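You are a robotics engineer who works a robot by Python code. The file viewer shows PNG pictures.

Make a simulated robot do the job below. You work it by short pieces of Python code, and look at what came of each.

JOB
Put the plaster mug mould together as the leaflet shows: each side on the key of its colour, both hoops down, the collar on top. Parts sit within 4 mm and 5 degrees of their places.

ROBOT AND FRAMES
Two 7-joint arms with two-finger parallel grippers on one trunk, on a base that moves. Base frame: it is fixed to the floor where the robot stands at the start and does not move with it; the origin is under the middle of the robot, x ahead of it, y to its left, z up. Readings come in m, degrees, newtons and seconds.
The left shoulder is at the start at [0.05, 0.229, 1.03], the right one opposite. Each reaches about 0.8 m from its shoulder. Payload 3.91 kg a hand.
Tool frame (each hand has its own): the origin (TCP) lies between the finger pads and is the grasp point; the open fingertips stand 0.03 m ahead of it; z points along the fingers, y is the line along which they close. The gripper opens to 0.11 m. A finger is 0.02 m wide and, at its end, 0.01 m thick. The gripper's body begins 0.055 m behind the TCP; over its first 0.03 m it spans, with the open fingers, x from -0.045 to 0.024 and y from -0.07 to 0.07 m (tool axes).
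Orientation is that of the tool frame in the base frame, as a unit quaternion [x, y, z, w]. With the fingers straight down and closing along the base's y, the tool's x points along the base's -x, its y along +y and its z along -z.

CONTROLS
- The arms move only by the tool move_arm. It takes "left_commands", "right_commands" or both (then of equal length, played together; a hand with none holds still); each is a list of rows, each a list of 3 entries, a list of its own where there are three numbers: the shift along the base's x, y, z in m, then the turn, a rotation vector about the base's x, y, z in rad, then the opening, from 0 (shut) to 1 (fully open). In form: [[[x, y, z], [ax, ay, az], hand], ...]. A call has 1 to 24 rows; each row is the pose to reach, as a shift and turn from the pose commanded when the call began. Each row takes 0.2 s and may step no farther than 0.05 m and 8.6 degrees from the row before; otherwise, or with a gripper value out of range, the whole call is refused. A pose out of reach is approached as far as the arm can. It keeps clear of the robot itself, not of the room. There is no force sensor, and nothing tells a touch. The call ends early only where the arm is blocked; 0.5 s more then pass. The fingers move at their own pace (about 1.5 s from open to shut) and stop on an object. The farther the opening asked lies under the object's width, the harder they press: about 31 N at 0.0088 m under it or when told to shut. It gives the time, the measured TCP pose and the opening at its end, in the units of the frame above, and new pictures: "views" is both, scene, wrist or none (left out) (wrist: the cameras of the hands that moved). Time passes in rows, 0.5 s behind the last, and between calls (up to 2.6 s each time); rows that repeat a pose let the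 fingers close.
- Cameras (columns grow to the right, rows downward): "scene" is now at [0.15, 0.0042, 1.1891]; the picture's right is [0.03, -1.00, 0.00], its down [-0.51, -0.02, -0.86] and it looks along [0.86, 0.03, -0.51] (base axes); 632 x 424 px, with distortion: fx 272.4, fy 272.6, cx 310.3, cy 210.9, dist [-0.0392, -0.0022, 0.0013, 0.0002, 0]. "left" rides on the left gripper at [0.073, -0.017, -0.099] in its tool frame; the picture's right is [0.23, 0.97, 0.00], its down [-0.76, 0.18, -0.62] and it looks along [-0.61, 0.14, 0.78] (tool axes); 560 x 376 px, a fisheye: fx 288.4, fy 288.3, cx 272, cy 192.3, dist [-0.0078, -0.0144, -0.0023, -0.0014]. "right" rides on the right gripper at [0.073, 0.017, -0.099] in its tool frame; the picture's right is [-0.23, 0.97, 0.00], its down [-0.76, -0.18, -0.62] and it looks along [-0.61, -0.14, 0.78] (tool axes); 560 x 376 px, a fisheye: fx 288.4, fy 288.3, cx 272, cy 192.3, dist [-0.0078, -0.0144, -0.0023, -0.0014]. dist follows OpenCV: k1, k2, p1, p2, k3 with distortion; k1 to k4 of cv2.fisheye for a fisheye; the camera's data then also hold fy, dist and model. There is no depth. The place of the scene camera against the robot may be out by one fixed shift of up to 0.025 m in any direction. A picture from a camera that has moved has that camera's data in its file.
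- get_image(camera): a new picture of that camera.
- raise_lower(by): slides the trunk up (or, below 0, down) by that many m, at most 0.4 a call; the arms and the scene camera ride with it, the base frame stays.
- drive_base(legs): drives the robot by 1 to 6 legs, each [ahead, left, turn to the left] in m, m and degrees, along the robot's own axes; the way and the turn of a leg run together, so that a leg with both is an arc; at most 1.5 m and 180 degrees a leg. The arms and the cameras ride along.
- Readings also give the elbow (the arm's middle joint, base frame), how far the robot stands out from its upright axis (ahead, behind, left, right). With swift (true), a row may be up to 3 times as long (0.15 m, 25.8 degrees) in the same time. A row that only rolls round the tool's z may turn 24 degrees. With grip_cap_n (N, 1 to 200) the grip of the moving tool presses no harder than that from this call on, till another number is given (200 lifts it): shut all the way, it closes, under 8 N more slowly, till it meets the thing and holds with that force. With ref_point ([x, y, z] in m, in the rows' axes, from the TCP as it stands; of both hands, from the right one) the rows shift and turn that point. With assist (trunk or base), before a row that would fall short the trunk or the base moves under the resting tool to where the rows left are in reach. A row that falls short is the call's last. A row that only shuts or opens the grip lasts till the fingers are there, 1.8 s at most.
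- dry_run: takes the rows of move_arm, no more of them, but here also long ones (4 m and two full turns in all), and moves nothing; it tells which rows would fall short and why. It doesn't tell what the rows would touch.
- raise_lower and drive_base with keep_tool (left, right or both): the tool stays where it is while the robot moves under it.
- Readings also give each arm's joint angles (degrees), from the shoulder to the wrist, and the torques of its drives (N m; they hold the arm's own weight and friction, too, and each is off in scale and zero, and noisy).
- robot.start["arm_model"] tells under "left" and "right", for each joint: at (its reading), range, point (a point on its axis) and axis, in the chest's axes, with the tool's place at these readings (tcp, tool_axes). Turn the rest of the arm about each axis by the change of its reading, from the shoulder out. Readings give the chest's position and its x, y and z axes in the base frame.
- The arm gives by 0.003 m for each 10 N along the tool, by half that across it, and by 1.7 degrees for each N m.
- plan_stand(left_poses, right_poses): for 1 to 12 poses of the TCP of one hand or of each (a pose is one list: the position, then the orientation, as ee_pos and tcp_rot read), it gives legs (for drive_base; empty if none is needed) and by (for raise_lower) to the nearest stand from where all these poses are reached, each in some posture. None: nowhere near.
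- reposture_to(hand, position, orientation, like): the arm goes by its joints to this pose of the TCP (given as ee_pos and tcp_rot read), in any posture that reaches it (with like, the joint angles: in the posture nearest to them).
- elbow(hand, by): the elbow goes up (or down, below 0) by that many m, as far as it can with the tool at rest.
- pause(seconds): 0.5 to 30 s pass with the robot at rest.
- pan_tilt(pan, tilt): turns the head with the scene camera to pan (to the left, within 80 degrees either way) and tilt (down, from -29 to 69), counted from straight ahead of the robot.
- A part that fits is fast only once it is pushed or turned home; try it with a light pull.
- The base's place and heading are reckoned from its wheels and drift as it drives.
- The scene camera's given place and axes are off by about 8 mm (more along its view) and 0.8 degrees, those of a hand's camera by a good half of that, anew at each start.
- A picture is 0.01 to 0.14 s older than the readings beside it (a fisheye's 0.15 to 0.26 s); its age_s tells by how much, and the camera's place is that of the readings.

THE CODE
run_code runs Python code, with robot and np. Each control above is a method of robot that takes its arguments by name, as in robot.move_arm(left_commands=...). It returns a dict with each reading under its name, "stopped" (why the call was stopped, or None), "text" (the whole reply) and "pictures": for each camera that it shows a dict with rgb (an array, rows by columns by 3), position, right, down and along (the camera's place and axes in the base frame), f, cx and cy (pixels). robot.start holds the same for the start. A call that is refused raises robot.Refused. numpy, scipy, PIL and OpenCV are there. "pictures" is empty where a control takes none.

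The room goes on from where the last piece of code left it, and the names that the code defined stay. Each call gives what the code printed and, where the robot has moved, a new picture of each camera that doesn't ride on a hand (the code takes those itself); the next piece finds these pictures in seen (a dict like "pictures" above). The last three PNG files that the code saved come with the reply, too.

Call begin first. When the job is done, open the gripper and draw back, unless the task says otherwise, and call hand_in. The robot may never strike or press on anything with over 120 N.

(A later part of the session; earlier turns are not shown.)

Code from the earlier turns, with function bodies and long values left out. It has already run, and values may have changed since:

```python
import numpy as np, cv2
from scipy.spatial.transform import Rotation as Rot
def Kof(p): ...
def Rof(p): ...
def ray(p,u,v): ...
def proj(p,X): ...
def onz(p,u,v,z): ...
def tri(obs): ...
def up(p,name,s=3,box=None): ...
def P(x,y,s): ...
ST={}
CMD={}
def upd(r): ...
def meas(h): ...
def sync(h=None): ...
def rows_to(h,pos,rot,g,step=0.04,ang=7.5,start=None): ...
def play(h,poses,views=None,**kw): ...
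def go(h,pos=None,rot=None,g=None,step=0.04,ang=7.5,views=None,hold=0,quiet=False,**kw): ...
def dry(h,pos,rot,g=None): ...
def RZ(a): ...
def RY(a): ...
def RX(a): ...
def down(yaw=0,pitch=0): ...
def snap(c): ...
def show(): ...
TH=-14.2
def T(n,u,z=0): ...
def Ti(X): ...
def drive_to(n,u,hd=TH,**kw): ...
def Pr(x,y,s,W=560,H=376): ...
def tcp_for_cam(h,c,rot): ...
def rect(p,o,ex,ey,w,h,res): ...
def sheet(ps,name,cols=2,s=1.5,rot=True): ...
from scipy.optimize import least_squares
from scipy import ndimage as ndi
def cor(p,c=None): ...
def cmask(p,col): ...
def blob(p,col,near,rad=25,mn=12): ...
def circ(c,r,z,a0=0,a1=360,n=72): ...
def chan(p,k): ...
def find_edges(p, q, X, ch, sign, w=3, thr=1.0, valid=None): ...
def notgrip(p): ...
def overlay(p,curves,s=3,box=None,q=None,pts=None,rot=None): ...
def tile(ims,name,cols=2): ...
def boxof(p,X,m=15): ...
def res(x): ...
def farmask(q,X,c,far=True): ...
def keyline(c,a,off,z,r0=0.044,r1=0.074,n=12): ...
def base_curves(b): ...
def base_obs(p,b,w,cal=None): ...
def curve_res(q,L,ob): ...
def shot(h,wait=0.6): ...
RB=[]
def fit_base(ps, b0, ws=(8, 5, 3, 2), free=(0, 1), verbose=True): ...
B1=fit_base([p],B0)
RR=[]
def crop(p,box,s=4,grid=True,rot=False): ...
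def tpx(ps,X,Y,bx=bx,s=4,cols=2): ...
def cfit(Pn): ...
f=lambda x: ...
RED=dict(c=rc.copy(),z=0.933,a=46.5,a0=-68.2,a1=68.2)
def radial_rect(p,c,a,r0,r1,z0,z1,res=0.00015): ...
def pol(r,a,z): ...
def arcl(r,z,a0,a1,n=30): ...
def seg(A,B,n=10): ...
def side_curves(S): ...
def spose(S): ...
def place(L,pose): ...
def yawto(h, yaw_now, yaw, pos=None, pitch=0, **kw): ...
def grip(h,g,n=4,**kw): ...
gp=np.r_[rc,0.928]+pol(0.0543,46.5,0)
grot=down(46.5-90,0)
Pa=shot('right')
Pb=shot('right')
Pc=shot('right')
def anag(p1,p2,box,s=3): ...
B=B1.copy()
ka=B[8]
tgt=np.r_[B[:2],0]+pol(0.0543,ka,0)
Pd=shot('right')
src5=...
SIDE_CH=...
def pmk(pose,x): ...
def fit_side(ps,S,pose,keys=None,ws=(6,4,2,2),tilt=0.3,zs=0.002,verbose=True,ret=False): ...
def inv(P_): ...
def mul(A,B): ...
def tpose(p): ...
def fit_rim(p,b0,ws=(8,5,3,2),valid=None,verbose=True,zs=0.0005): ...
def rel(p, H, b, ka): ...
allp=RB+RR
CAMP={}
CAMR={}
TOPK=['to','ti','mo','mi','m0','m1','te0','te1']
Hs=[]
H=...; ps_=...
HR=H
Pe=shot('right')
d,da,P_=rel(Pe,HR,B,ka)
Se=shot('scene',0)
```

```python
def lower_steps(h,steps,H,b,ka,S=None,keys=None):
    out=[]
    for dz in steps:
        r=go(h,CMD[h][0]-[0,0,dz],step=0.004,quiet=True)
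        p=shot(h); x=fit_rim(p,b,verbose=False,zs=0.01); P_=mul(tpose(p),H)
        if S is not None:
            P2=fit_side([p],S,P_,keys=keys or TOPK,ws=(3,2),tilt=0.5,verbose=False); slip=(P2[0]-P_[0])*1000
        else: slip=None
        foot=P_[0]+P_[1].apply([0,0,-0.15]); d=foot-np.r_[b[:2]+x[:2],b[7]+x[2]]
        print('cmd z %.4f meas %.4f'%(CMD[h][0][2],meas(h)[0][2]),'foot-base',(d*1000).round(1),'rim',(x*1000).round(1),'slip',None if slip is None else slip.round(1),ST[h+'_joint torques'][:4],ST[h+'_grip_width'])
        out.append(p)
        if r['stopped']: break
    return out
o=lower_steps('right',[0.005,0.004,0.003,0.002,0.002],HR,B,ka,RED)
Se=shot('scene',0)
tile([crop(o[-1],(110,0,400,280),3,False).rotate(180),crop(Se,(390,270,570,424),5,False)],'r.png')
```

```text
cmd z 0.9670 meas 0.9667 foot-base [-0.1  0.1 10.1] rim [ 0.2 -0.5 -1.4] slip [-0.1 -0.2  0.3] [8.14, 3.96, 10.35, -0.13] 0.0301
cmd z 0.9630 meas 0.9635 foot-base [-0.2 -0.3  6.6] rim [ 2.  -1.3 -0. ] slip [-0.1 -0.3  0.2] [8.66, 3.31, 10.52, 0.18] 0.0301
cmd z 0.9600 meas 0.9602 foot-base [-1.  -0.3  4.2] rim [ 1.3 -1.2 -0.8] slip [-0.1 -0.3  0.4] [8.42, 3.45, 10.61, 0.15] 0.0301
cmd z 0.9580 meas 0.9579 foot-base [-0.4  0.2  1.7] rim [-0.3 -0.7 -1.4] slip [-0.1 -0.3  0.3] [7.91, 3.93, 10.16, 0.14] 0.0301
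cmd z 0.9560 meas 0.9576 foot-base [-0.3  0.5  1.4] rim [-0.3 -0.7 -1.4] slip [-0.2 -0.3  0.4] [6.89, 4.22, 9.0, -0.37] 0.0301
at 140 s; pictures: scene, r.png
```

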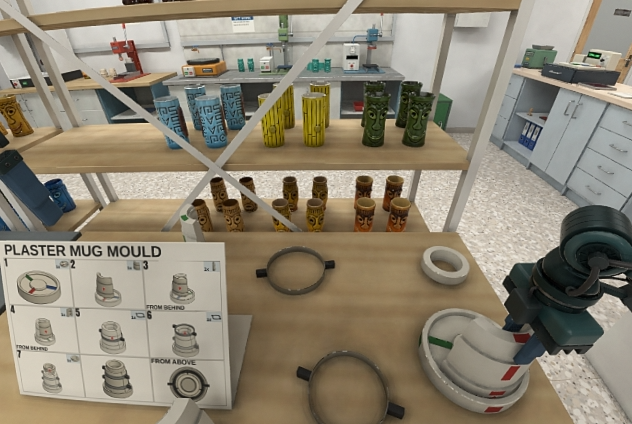

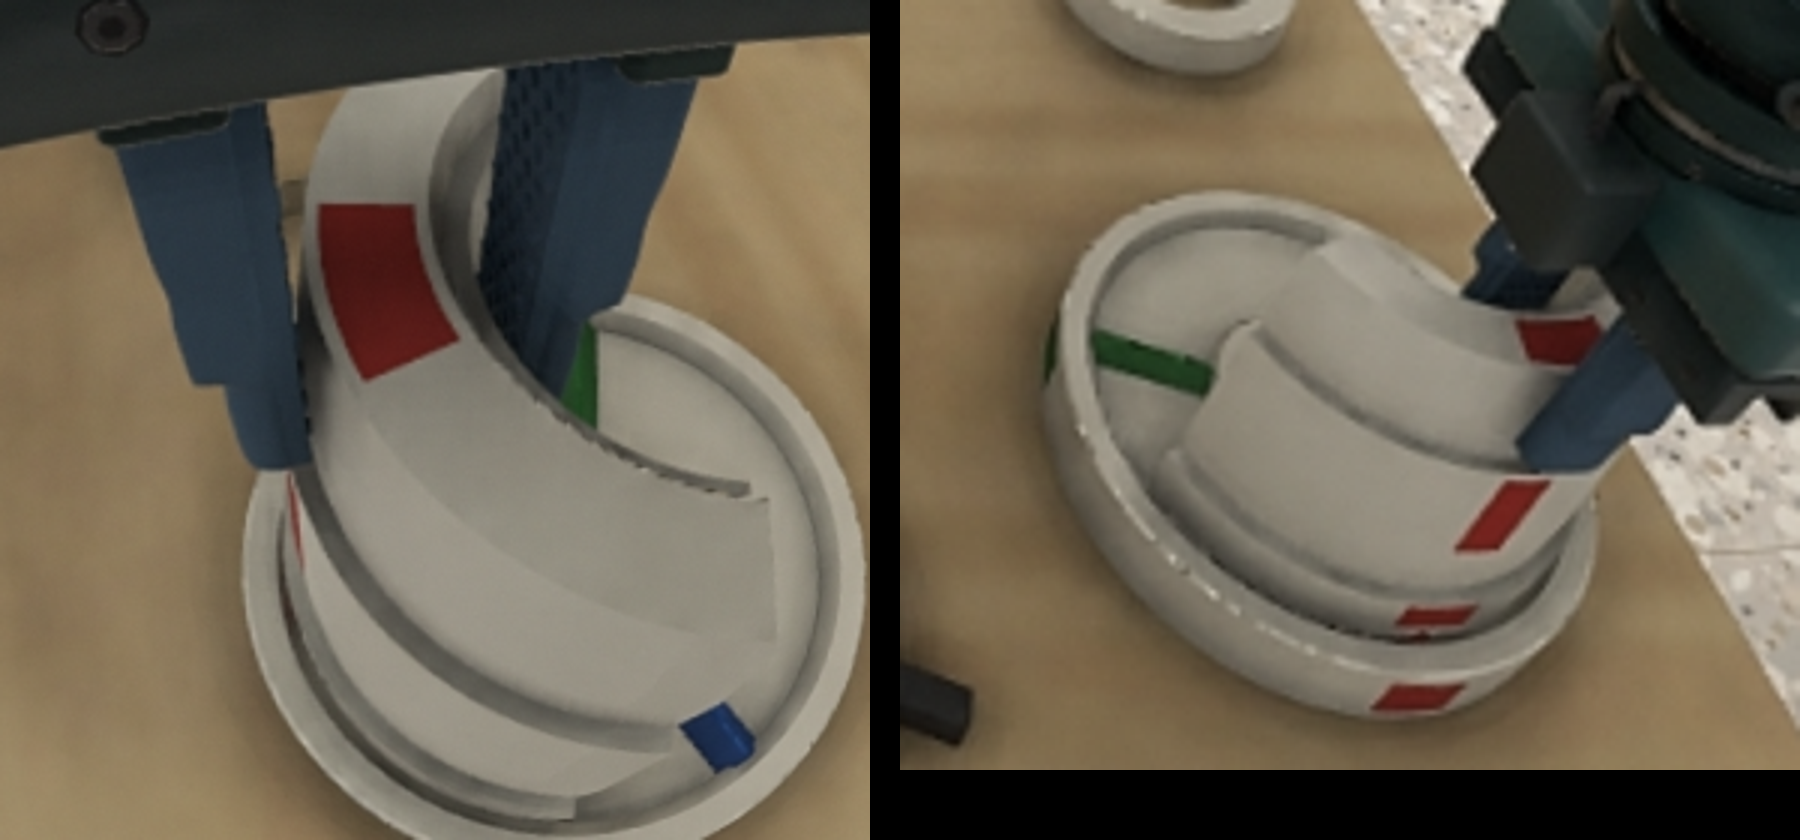

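```python
o2=lower_steps('right',[0.0015],HR,B,ka,RED)
go('right',CMD['right'][0]+[0,0,0.002],quiet=True)
grip('right',0.036/0.11,4); grip('right',0.052/0.11,3)
p1=shot('right')
go('right',CMD['right'][0]+[0,0,0.06],step=0.015)
p2=shot('right'); Se=shot('scene',0)
RP=dict(RED,c=B[:2].copy(),z=0.963,a=ka)
for q in(p1,p2):
    x=fit_rim(q,B); ps_=fit_side([q],RP,spose(RP),keys=TOPK,tilt=0.01)
tile([overlay(p2,place(side_curves(RP),spose(RP))+base_curves(B),3,(110,0,400,280)),crop(Se,(390,270,570,424),5,False)],'r.png')
```

```text
cmd z 0.9545 meas 0.9569 foot-base [-0.3  0.6  1.1] rim [ 0.6 -0.9 -1.7] slip [-0.1 -0.2  0.3] [5.95, 3.97, 6.49, -0.24] 0.0301
width 0.0358
width 0.0521
right at [ 0.7204 -0.1732  1.0165] err mm [1.3407 1.5468 0.    ] rot err [0.02 0.16 0.11] w 0.0521 t 146.1
rim shift mm [ 1.2464 -1.8886 -0.6832] n 101 med 0.09
side d mm [ 1.7098 -1.3799  0.9332] deg [-0.   -0.    0.29] n 93 med 0.11
rim shift mm [ 0.6571  0.6048 -0.2265] n 111 med 0.08
side d mm [1.4794 1.5444 0.6758] deg [-0.    0.    0.35] n 102 med 0.24
at 147 s; pictures: scene, r.png
```

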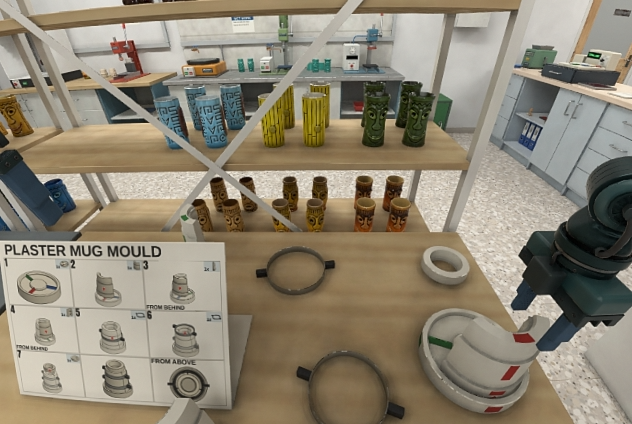

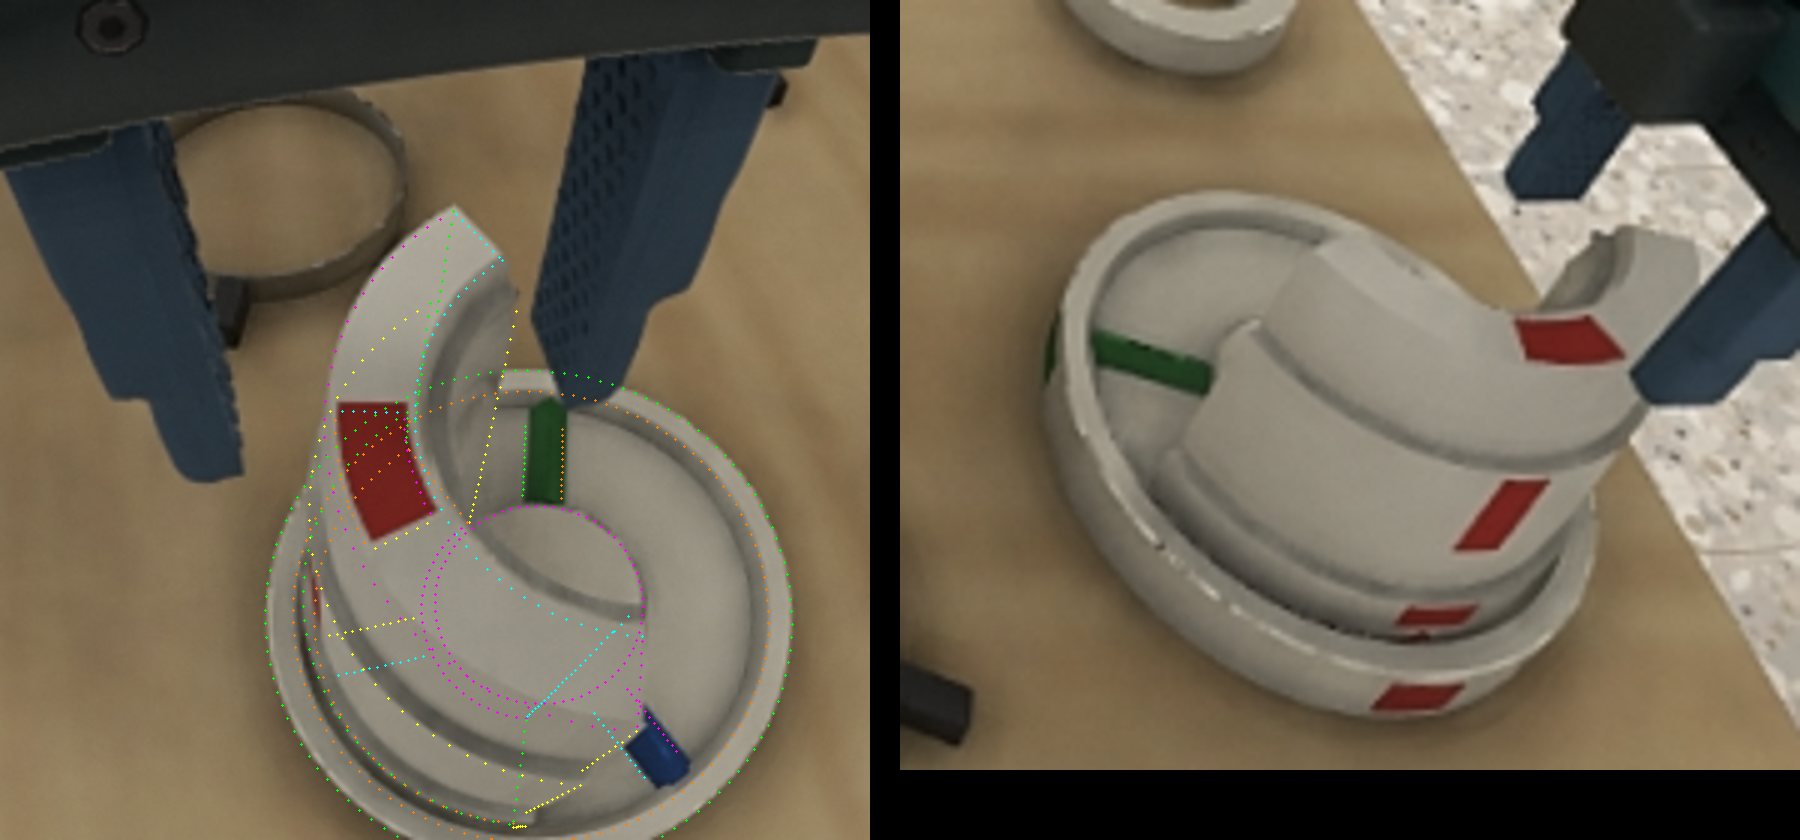

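```python
go('right',T(0.74,0.03,1.10),g=0.062/0.11)
r=drive_to(0.30,0.315); r=drive_to(0.30,0.60); show()
S3=shot('scene',0.5); up(S3,'s.png',2)
```

```text
right at [ 0.7267 -0.1523  1.0997] err mm [ 1.9512  0.1441 -0.3   ] rot err [0.02 0.16 0.11] w 0.0617 t 147.8
drove [[-0.10059661658037093, 0.0019345062955714609, 0]] None now n,u [0.3011 0.3149] -14.0
drove [[-6.286278023586903e-05, 0.2851293464440042, 0]] None now n,u [0.2988 0.5969] -14.1
time_s 152.3
left_ee_pos [0.8704, 0.7525, 1.1992]
left_tcp_rot [0.123, 0.989, -0.011, 0.087]
left_grip_width 0.1099
left_joint angles [111.1, 76.0, -74.5, 116.4, 105.0, -112.0, 43.7]
left_elbow [0.6988, 0.9793, 1.2359]
right_ee_pos [0.6972, 0.146, 1.0994]
right_tcp_rot [-0.606, 0.795, 0.001, -0.001]
right_grip_width 0.0617
right_joint angles [86.3, 70.0, -65.5, 126.5, -78.0, 107.6, 149.3]
right_elbow [0.4809, -0.0369, 1.1967]
robot x, y, heading [0.4361, 0.5054, -14.1]
stands out [0.397, 0.295, 0.589, 0.581]
chest position [0.4369, 0.5017, 1.1944]
trunk travel left (down, up) [-0.415, 0.088]
head pan, tilt [0.0, 35.0]
at 153 s; pictures: scene, s.png
```

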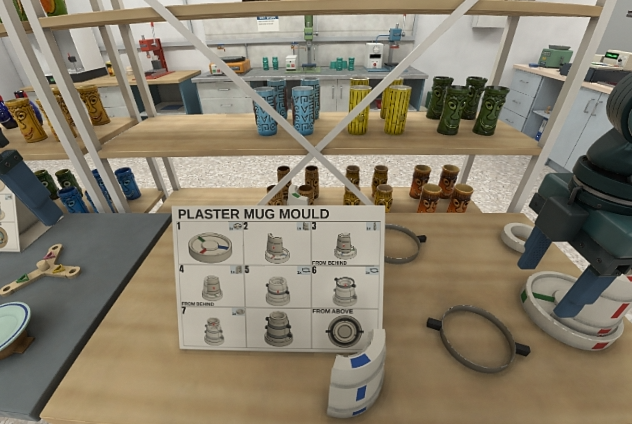

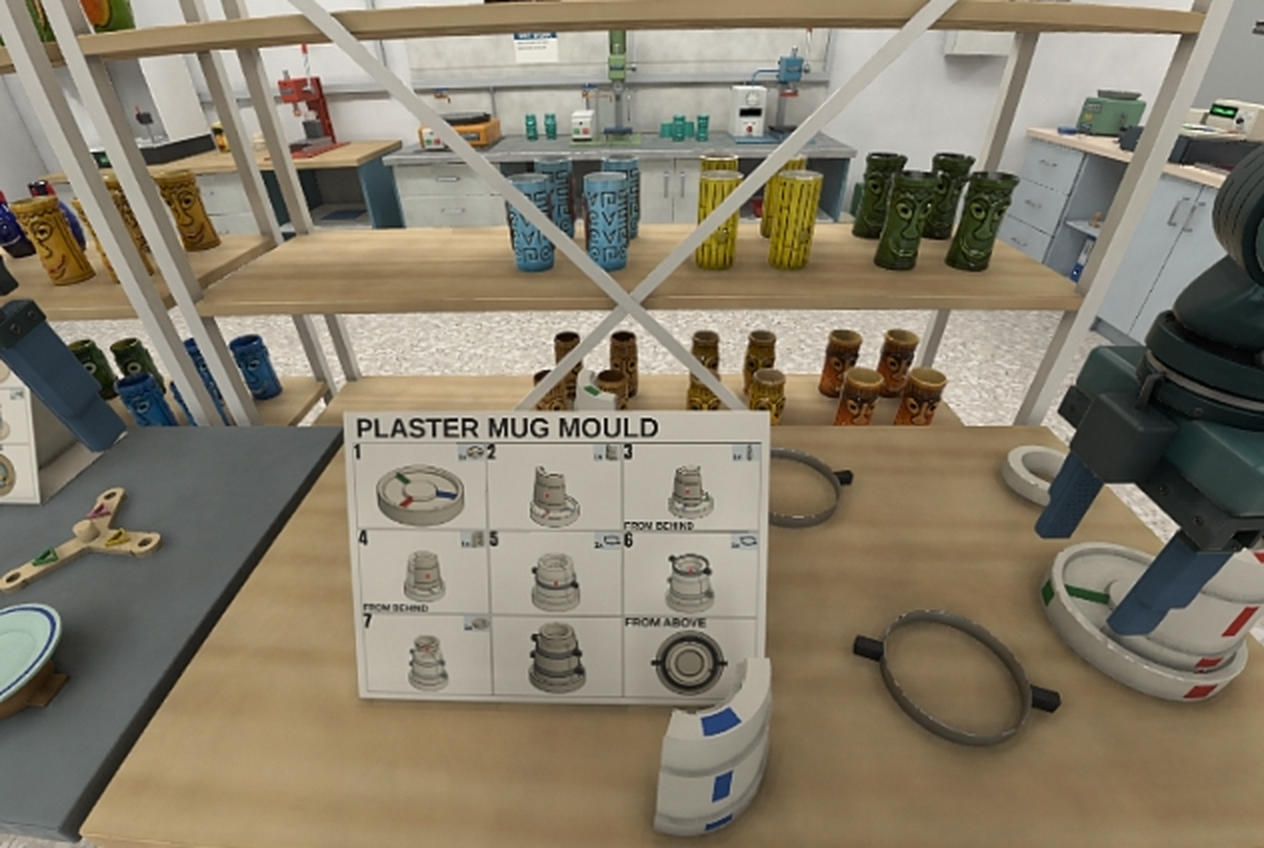

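```python
BV=[]
yw=ka-90-360
for n,u,z,y2 in[(0.66,0.50,1.0,TH-250),(0.665,0.52,1.01,TH-180),(0.66,0.53,1.0,TH-110)]:
    yawto('right',yw,y2,pos=T(n,u,z) if BV else T(n,u,1.04)); yw=y2
    if not BV: go('right',T(n,u,z),quiet=True)
    BV.append(shot('right'))
bx=(150,0,370,220); tile([crop(p,bx) for p in BV],'r.png')
```

```text
right at [0.7643 0.3215 1.0408] err [ 1.8124 -1.3198  0.8   ] j [82.2, 33.8, -74.6, 120.0, -90.1, 102.8, 155.4]
right at [0.7734 0.3414 1.0105] err [1.159  0.4178 0.5   ] j [83.4, 30.8, -81.9, 117.3, -92.7, 96.8, 86.0]
right at [0.7713 0.3526 1.0008] err [1.4532 0.6968 0.8   ] j [85.0, 29.0, -84.7, 117.4, -92.7, 94.9, 17.8]
at 162 s; pictures: scene, r.png
```

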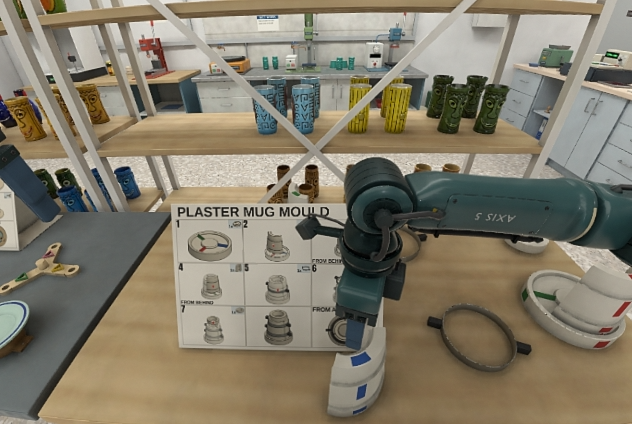

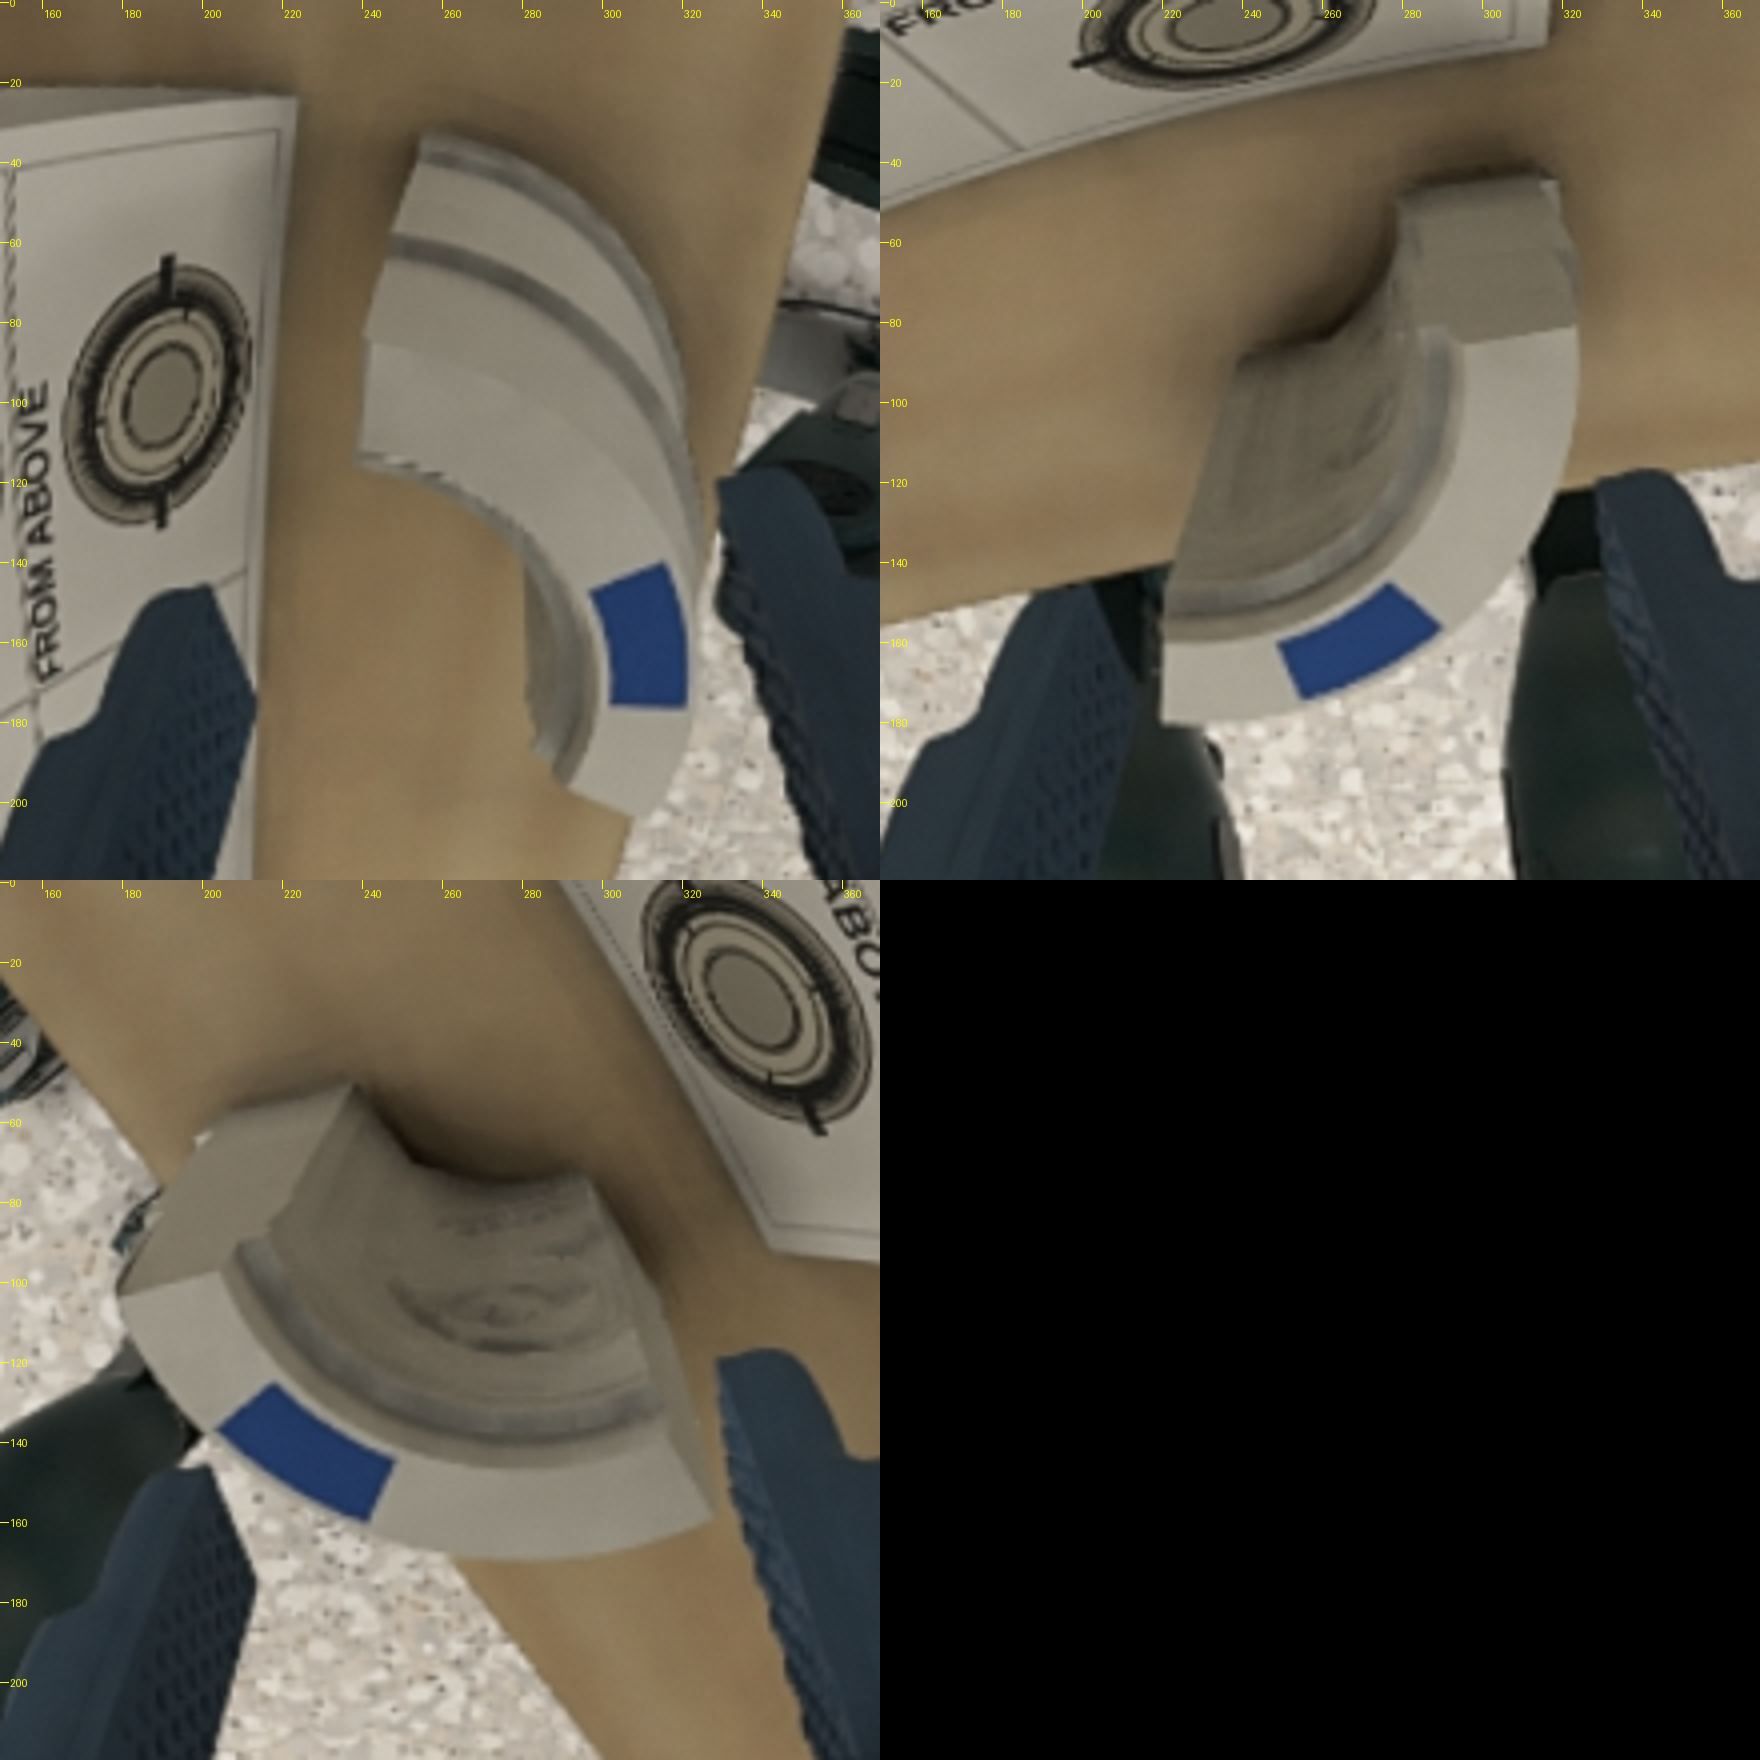

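```python
def side_from_pts(V,F,bx,z=0.933,s=4,cols=2):
    R_={'o':0.066,'i':0.048,'mo':0.0638,'mi':0.0502}
    ob=[(k,tpx(V,*a,bx=bx,s=s,cols=cols)) for k,v in F.items() for a in v]
    Q={k:np.mean([onz(*o,z) for kk,o in ob if kk==k],0) for k in F}
    m=(Q['mo0']+Q['mo1'])/2; d=(Q['mo1']-Q['mo0']); a=np.degrees(np.arctan2(d[1],d[0]))-90; c=m-pol(0.062,a,0)
    def pt(x,k):
        r=R_[k[:-1]]; e=int(k[-1]); an=x[3]+((-x[6],x[6])[e] if k[0]=='m' else x[4+e]); return np.r_[x[:2],x[2]]+pol(r,an,0)
    f=lambda x: np.r_[np.concatenate([proj(o[0],pt(x,k))[0]-o[1:] for k,o in ob]),(x[2]-z)/0.0005]
    s_=least_squares(f,[c[0],c[1],z,a,-50,50,13.8],x_scale=[1e-3]*3+[1]*4); x=s_.x
    print(x,'rms',np.std(s_.fun)); return dict(c=x[:2].copy(),z=x[2],a=x[3],a0=x[4],a1=x[5])
F=dict(o0=[(632,819),(1162,722),(118,1298)],i0=[(566,787),(1164,641),(219,1271)],o1=[(366,338),(1577,327),(712,1521)],i1=[(360,452),(1462,345),(672,1436)],
mo0=[(686,709),(1302,700),(216,1429)],mi0=[(610,705),(1277,643),(275,1383)],mo1=[(665,561),(1441,627),(368,1523)],mi1=[(589,592),(1390,582),(396,1461)])
BLU=side_from_pts(BV,F,bx); print(BLU,Ti(np.r_[BLU['c'],0]))
tile([overlay(p,place(side_curves(BLU),spose(BLU)),4,bx,rot=False) for p in BV],'r.png')
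```

```text
[   0.7944    0.3643    0.9335 -175.7171  -38.01     68.4003   13.6758] rms 0.7664825120695573
{'c': array([0.7944, 0.3643]), 'z': np.float64(0.9335303485656276), 'a': np.float64(-175.7171300208382), 'a0': np.float64(-38.01004274270953), 'a1': np.float64(68.40031509340581)} [0.6808 0.5481 0.    ]
at 162 s; pictures: r.png
```

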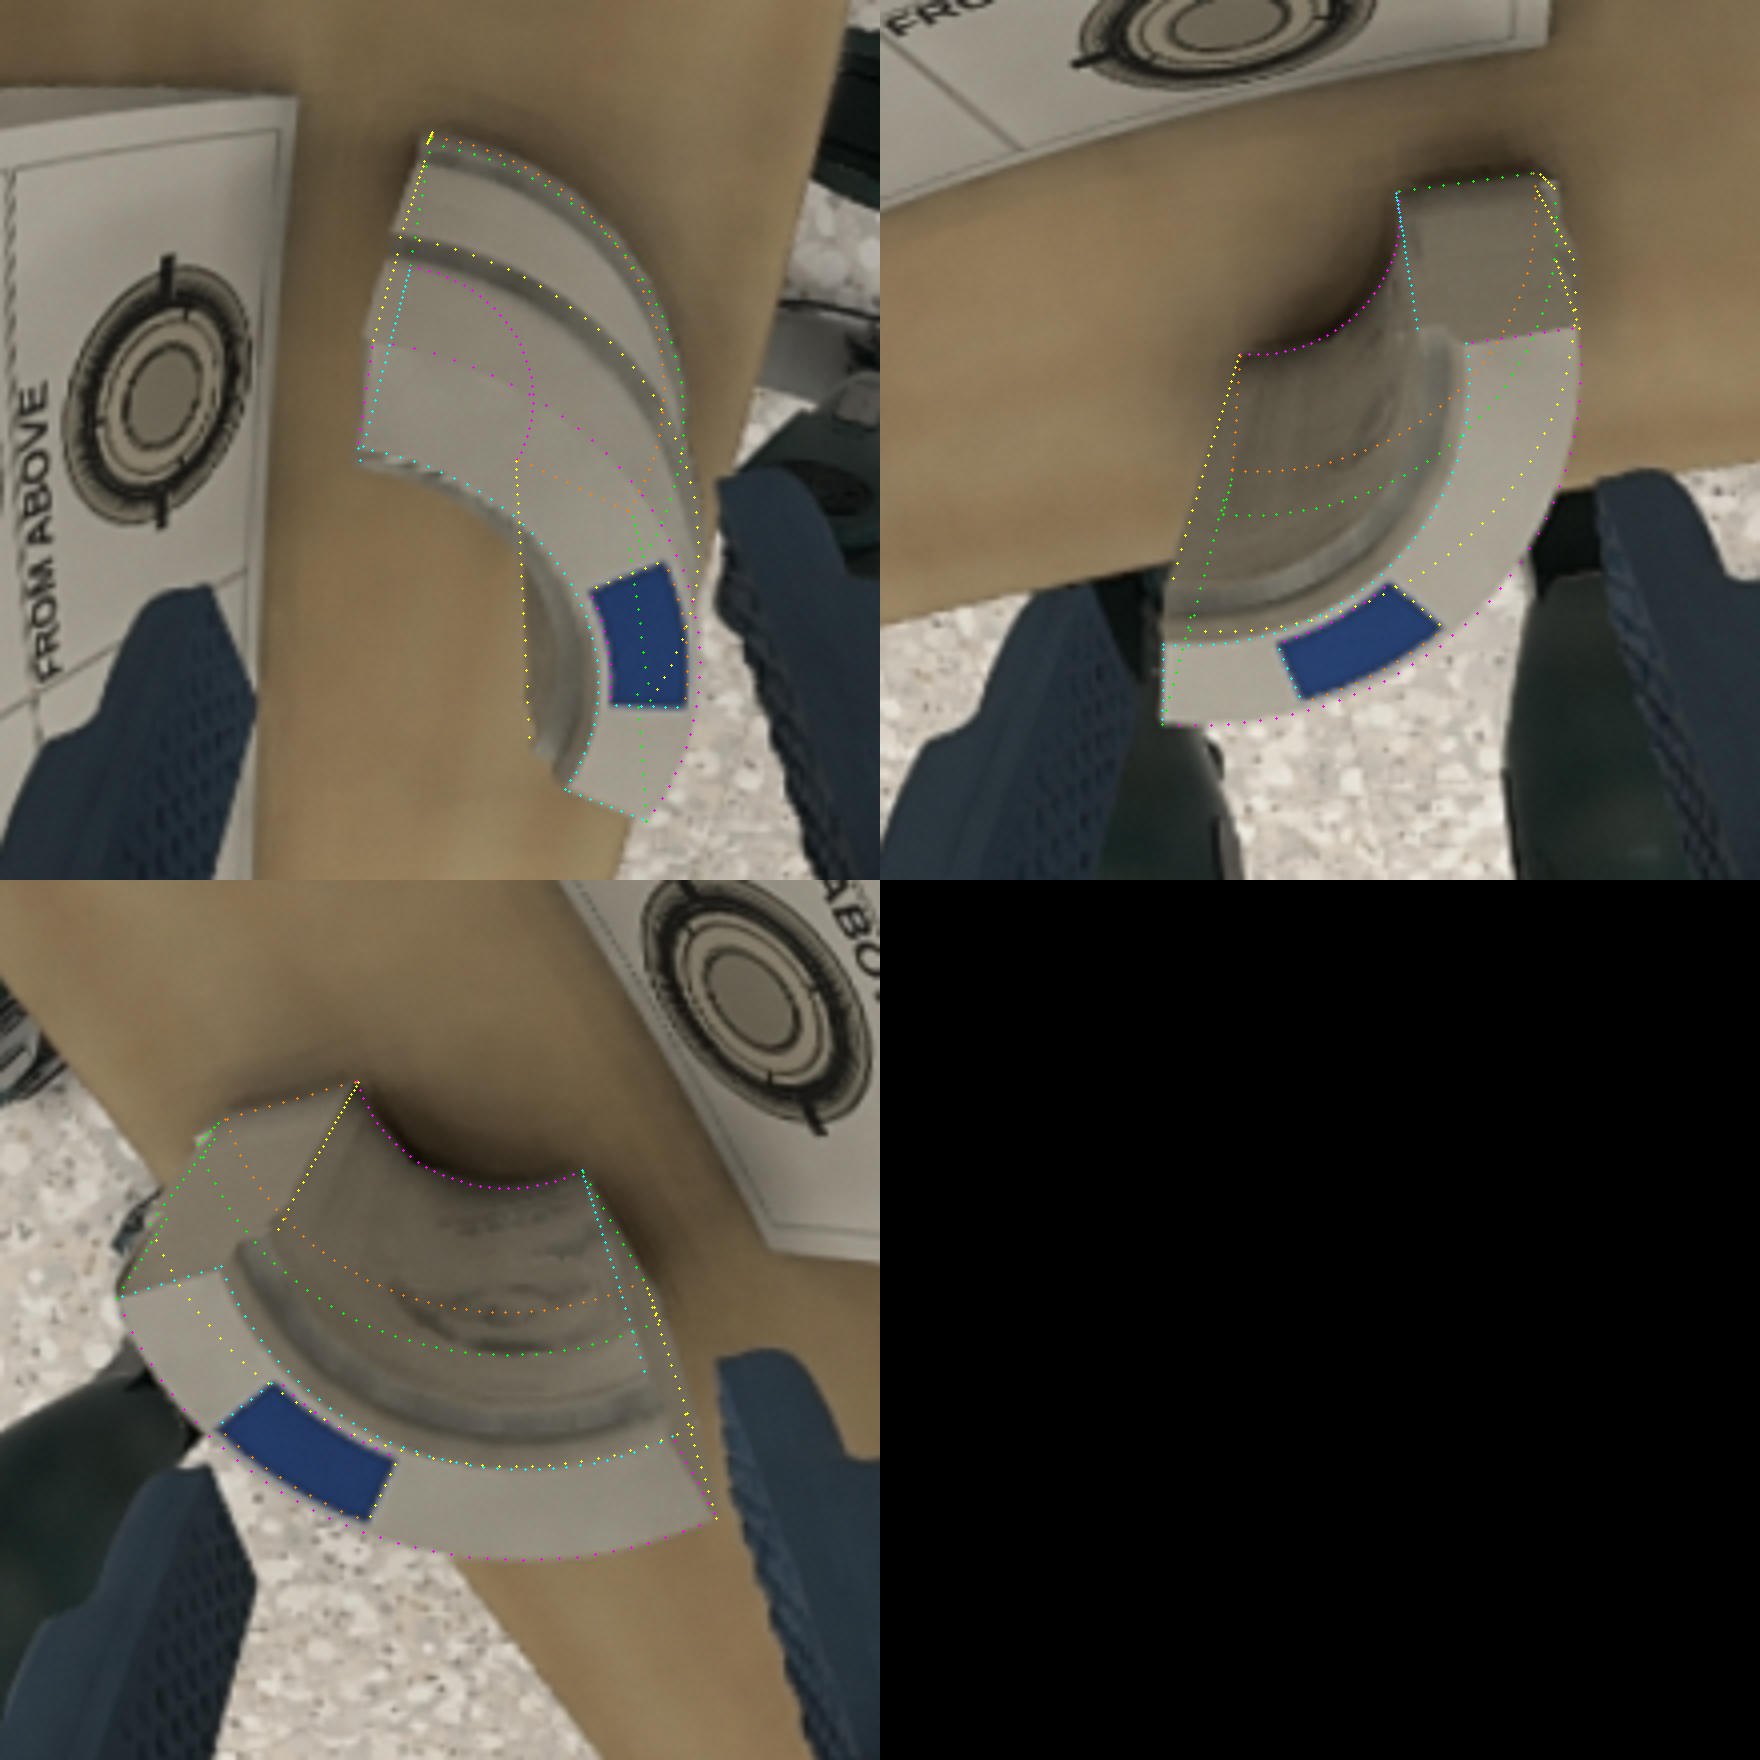

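```python
BLU['a0'],BLU['a1']=-38.2,68.3
am=BLU['a']+15; gp=np.r_[BLU['c'],0.928]+pol(0.0543,am,0); y2=am-90
yawto('right',yw,y2,pos=gp+[0,0,0.07]); yw=y2
go('right',gp+[0,0,0.045],down(yw),step=0.015)
p=shot('right'); ps_=fit_side([p],BLU,spose(BLU),keys=TOPK,tilt=0.01)
overlay(p,place(side_curves(BLU),spose(BLU)),4,(120,0,420,260)).save('r.png')
```

```text
right at [0.7444 0.3464 0.9985] err [1.2377 0.0087 0.5   ] j [83.1, 31.8, -82.5, 123.6, -92.9, 96.5, 147.9]
right at [0.7441 0.3454 0.974 ] err mm [ 0.9377 -0.9913  1.    ] rot err [0. 0. 0.] w 0.0617 t 166.6
side d mm [-0.0213  2.2912 -1.2197] deg [-0.   -0.    0.68] n 103 med 0.42
at 167 s; pictures: scene, r.png
```

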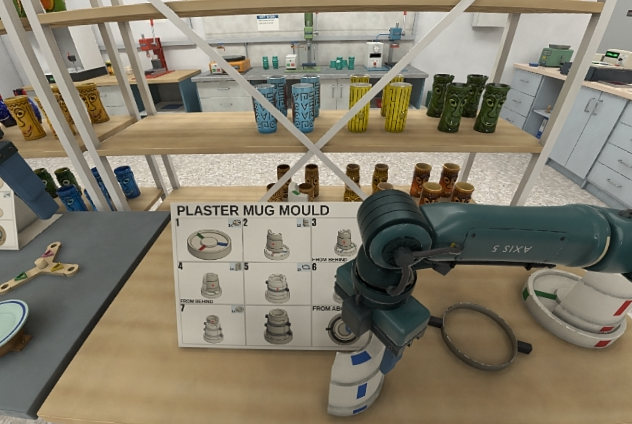

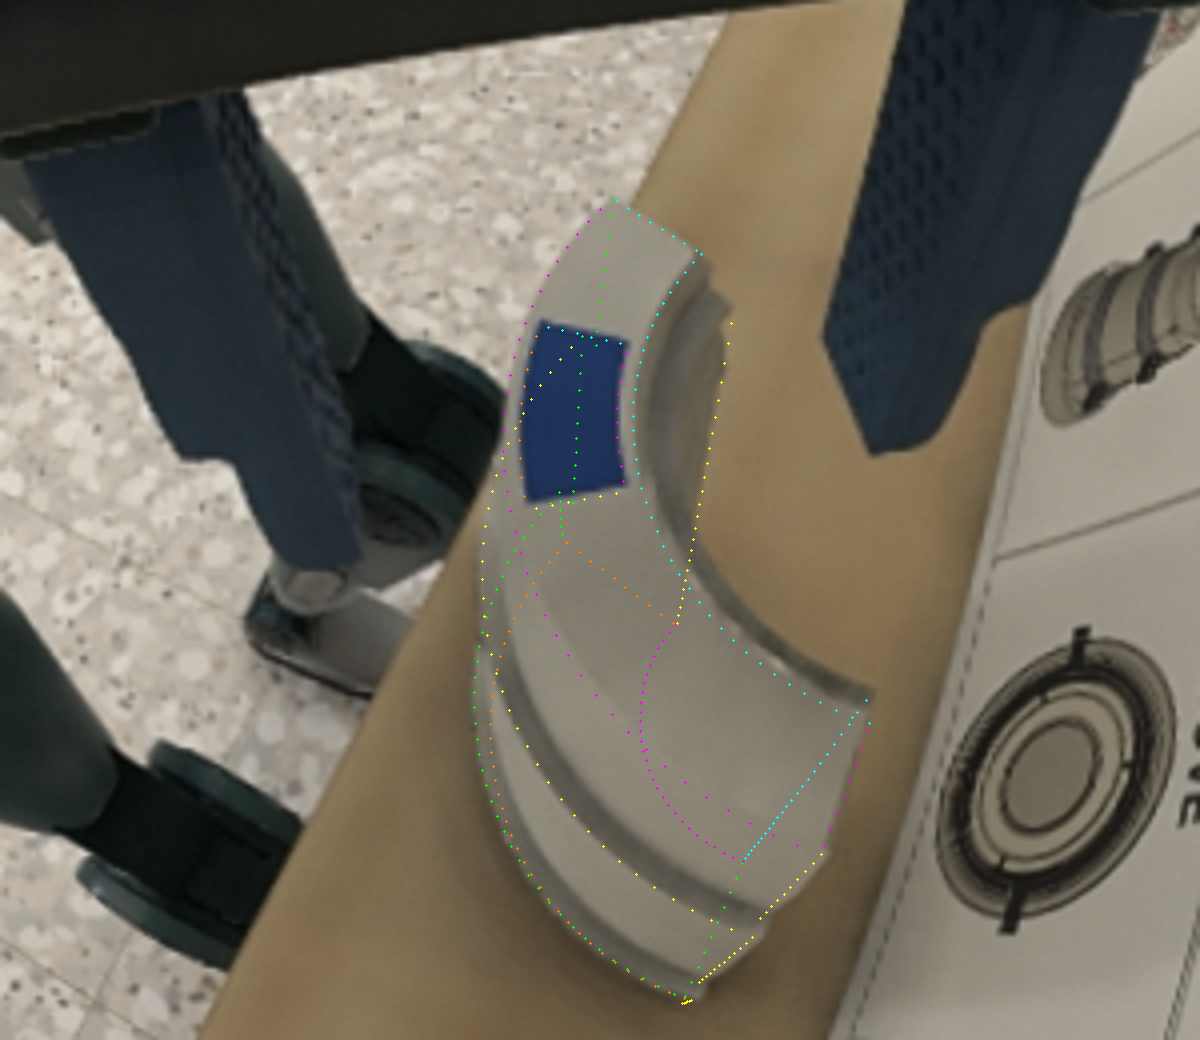

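```python
go('right',gp,down(yw),step=0.015)
Pa=shot('right')
grip('right',0.036/0.11,3); grip('right',0.030/0.11,2); grip('right',0.024/0.11,2); grip('right',0.0,4)
Pb=shot('right')
go('right',gp+[0,0,0.02],step=0.007)
Pc=shot('right')
for q in(Pa,Pb):
    ps_=fit_side([q],BLU,spose(BLU),keys=TOPK,tilt=0.01,zs=0.0005); H=mul(inv(tpose(q)),ps_); print(H[0],H[1].as_euler('xyz',degrees=True))
HB=H
tile([overlay(Pc,place(side_curves(BLU),mul(tpose(Pc),H)),3,(130,0,420,280)),anag(Pa,Pc,(130,0,420,280))],'r.png')
```

```text
right at [0.7444 0.3465 0.9284] err mm [1.2377 0.1087 0.4   ] rot err [0. 0. 0.] w 0.0617 t 168.2
width 0.0361
width 0.0302
width 0.0282
width 0.0284
right at [0.7428 0.3459 0.9487] err mm [-0.3623 -0.4913  0.7   ] rot err [ 0. -0.  0.] w 0.0284 t 174.5
side d mm [0.1549 0.0754 0.4664] deg [-0.    0.    0.57] n 114 med 0.22
[-0.0006 -0.0542 -0.0047] [179.941    0.0002 104.6055]
side d mm [0.0897 0.1683 0.2004] deg [-0.  -0.   0.7] n 97 med 0.23
[-0.0006 -0.0543 -0.0044] [179.9389  -0.0113 104.5383]
at 175 s; pictures: scene, r.png
```

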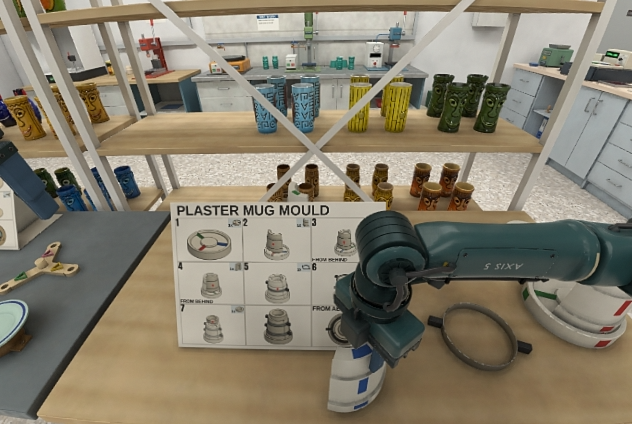

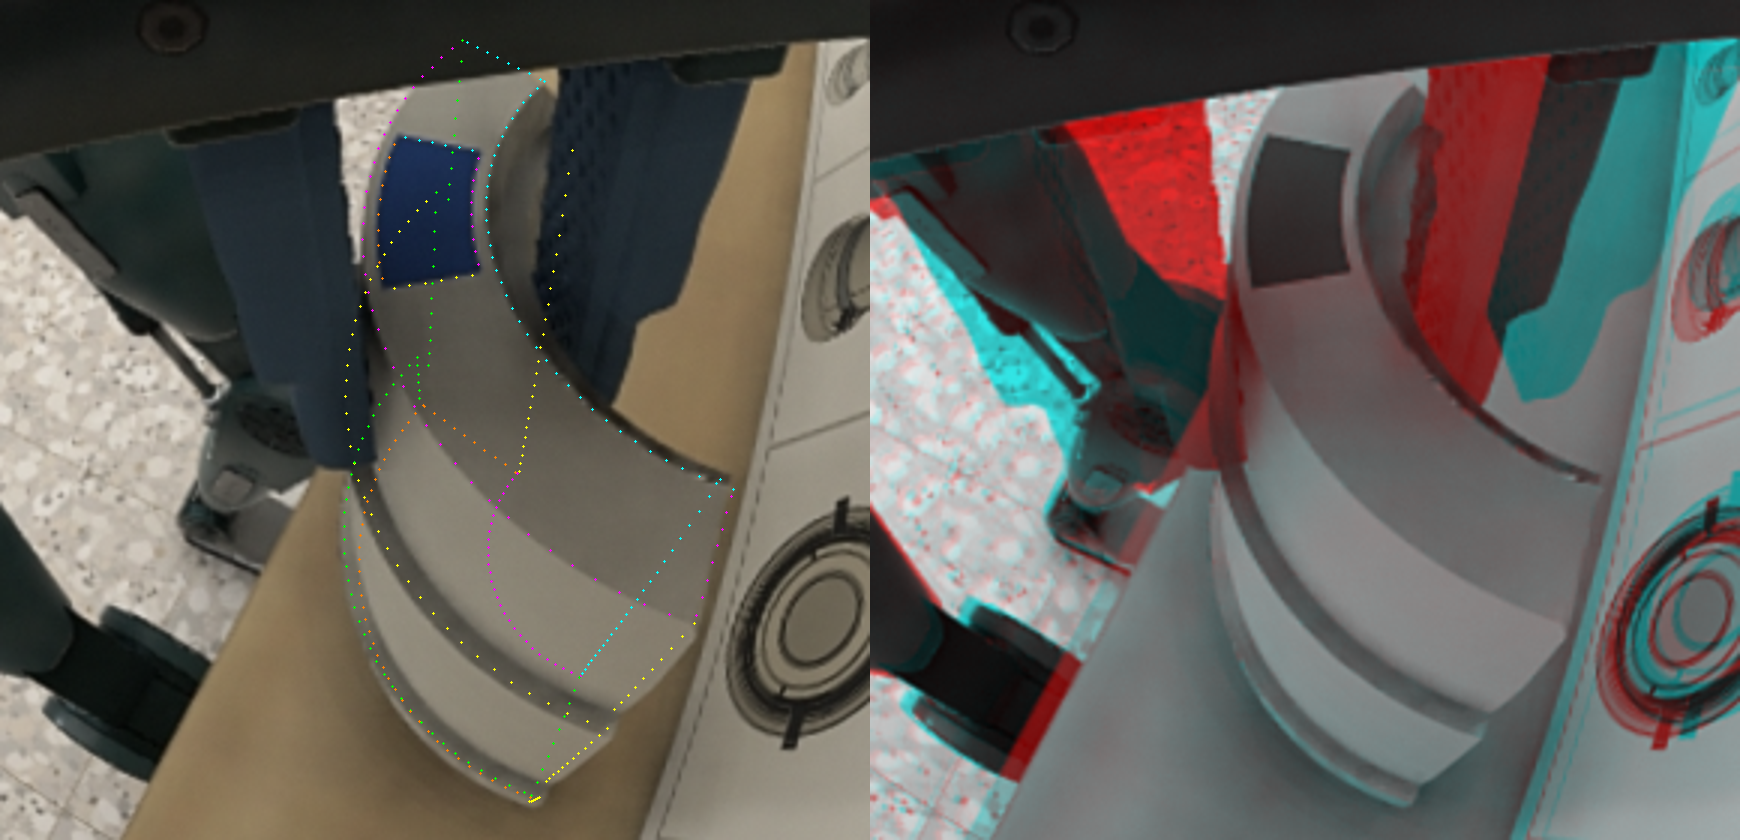

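```python
go('right',gp+[0,0,0.07],step=0.02)
kb=B[9+1]; print(kb)
y2=kb+15-90
go('right',T(0.66,0.40,1.02),step=0.025)
yawto('right',yw,y2,pos=T(0.68,0.36,1.04)); yw=y2
r=drive_to(0.30,0.33); r=drive_to(0.37,0.30); show()
p=shot('right'); overlay(p,place(side_curves(BLU),mul(tpose(p),HB))+base_curves(B),3).save('r.png')
```

```text
right at [0.7437 0.3452 0.9985] err mm [ 0.5377 -1.1913  0.5   ] rot err [-0.09  0.07  0.09] w 0.0284 t 176.0
-85.66128607298886
right at [0.7408 0.2258 1.0204] err mm [ 2.8431 -0.0753  0.4   ] rot err [ 0.   -0.    0.09] w 0.0284 t 177.5
right at [0.7477 0.1815 1.0408] err [ 0.1665 -0.6913  0.8   ] j [82.7, 59.4, -73.6, 121.6, -87.7, 100.5, 28.2]
drove [[0.0007860655280676296, -0.26713189869623694, 0]] None now n,u [0.3003 0.3269] -14.4
drove [[0.06979700324024725, -0.026608266569823787, 0]] None now n,u [0.3676 0.3045] -14.3
time_s 184.8
left_ee_pos [0.8665, 0.448, 1.1978]
left_tcp_rot [0.124, 0.989, -0.011, 0.086]
left_grip_width 0.1099
left_joint angles [111.4, 75.6, -74.3, 116.0, 105.2, -112.5, 43.8]
left_elbow [0.6979, 0.6724, 1.2296]
right_ee_pos [0.7444, -0.1215, 1.0396]
right_tcp_rot [0.986, 0.166, -0.001, -0.001]
right_grip_width 0.0284
right_joint angles [82.7, 59.4, -73.7, 121.5, -87.9, 100.5, 28.4]
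right_elbow [0.5285, -0.3265, 1.1765]
robot x, y, heading [0.4311, 0.205, -14.3]
stands out [0.477, 0.295, 0.589, 0.552]
chest position [0.4344, 0.1997, 1.1914]
trunk travel left (down, up) [-0.411, 0.092]
head pan, tilt [0.0, 35.0]
at 185 s; pictures: scene, r.png
```

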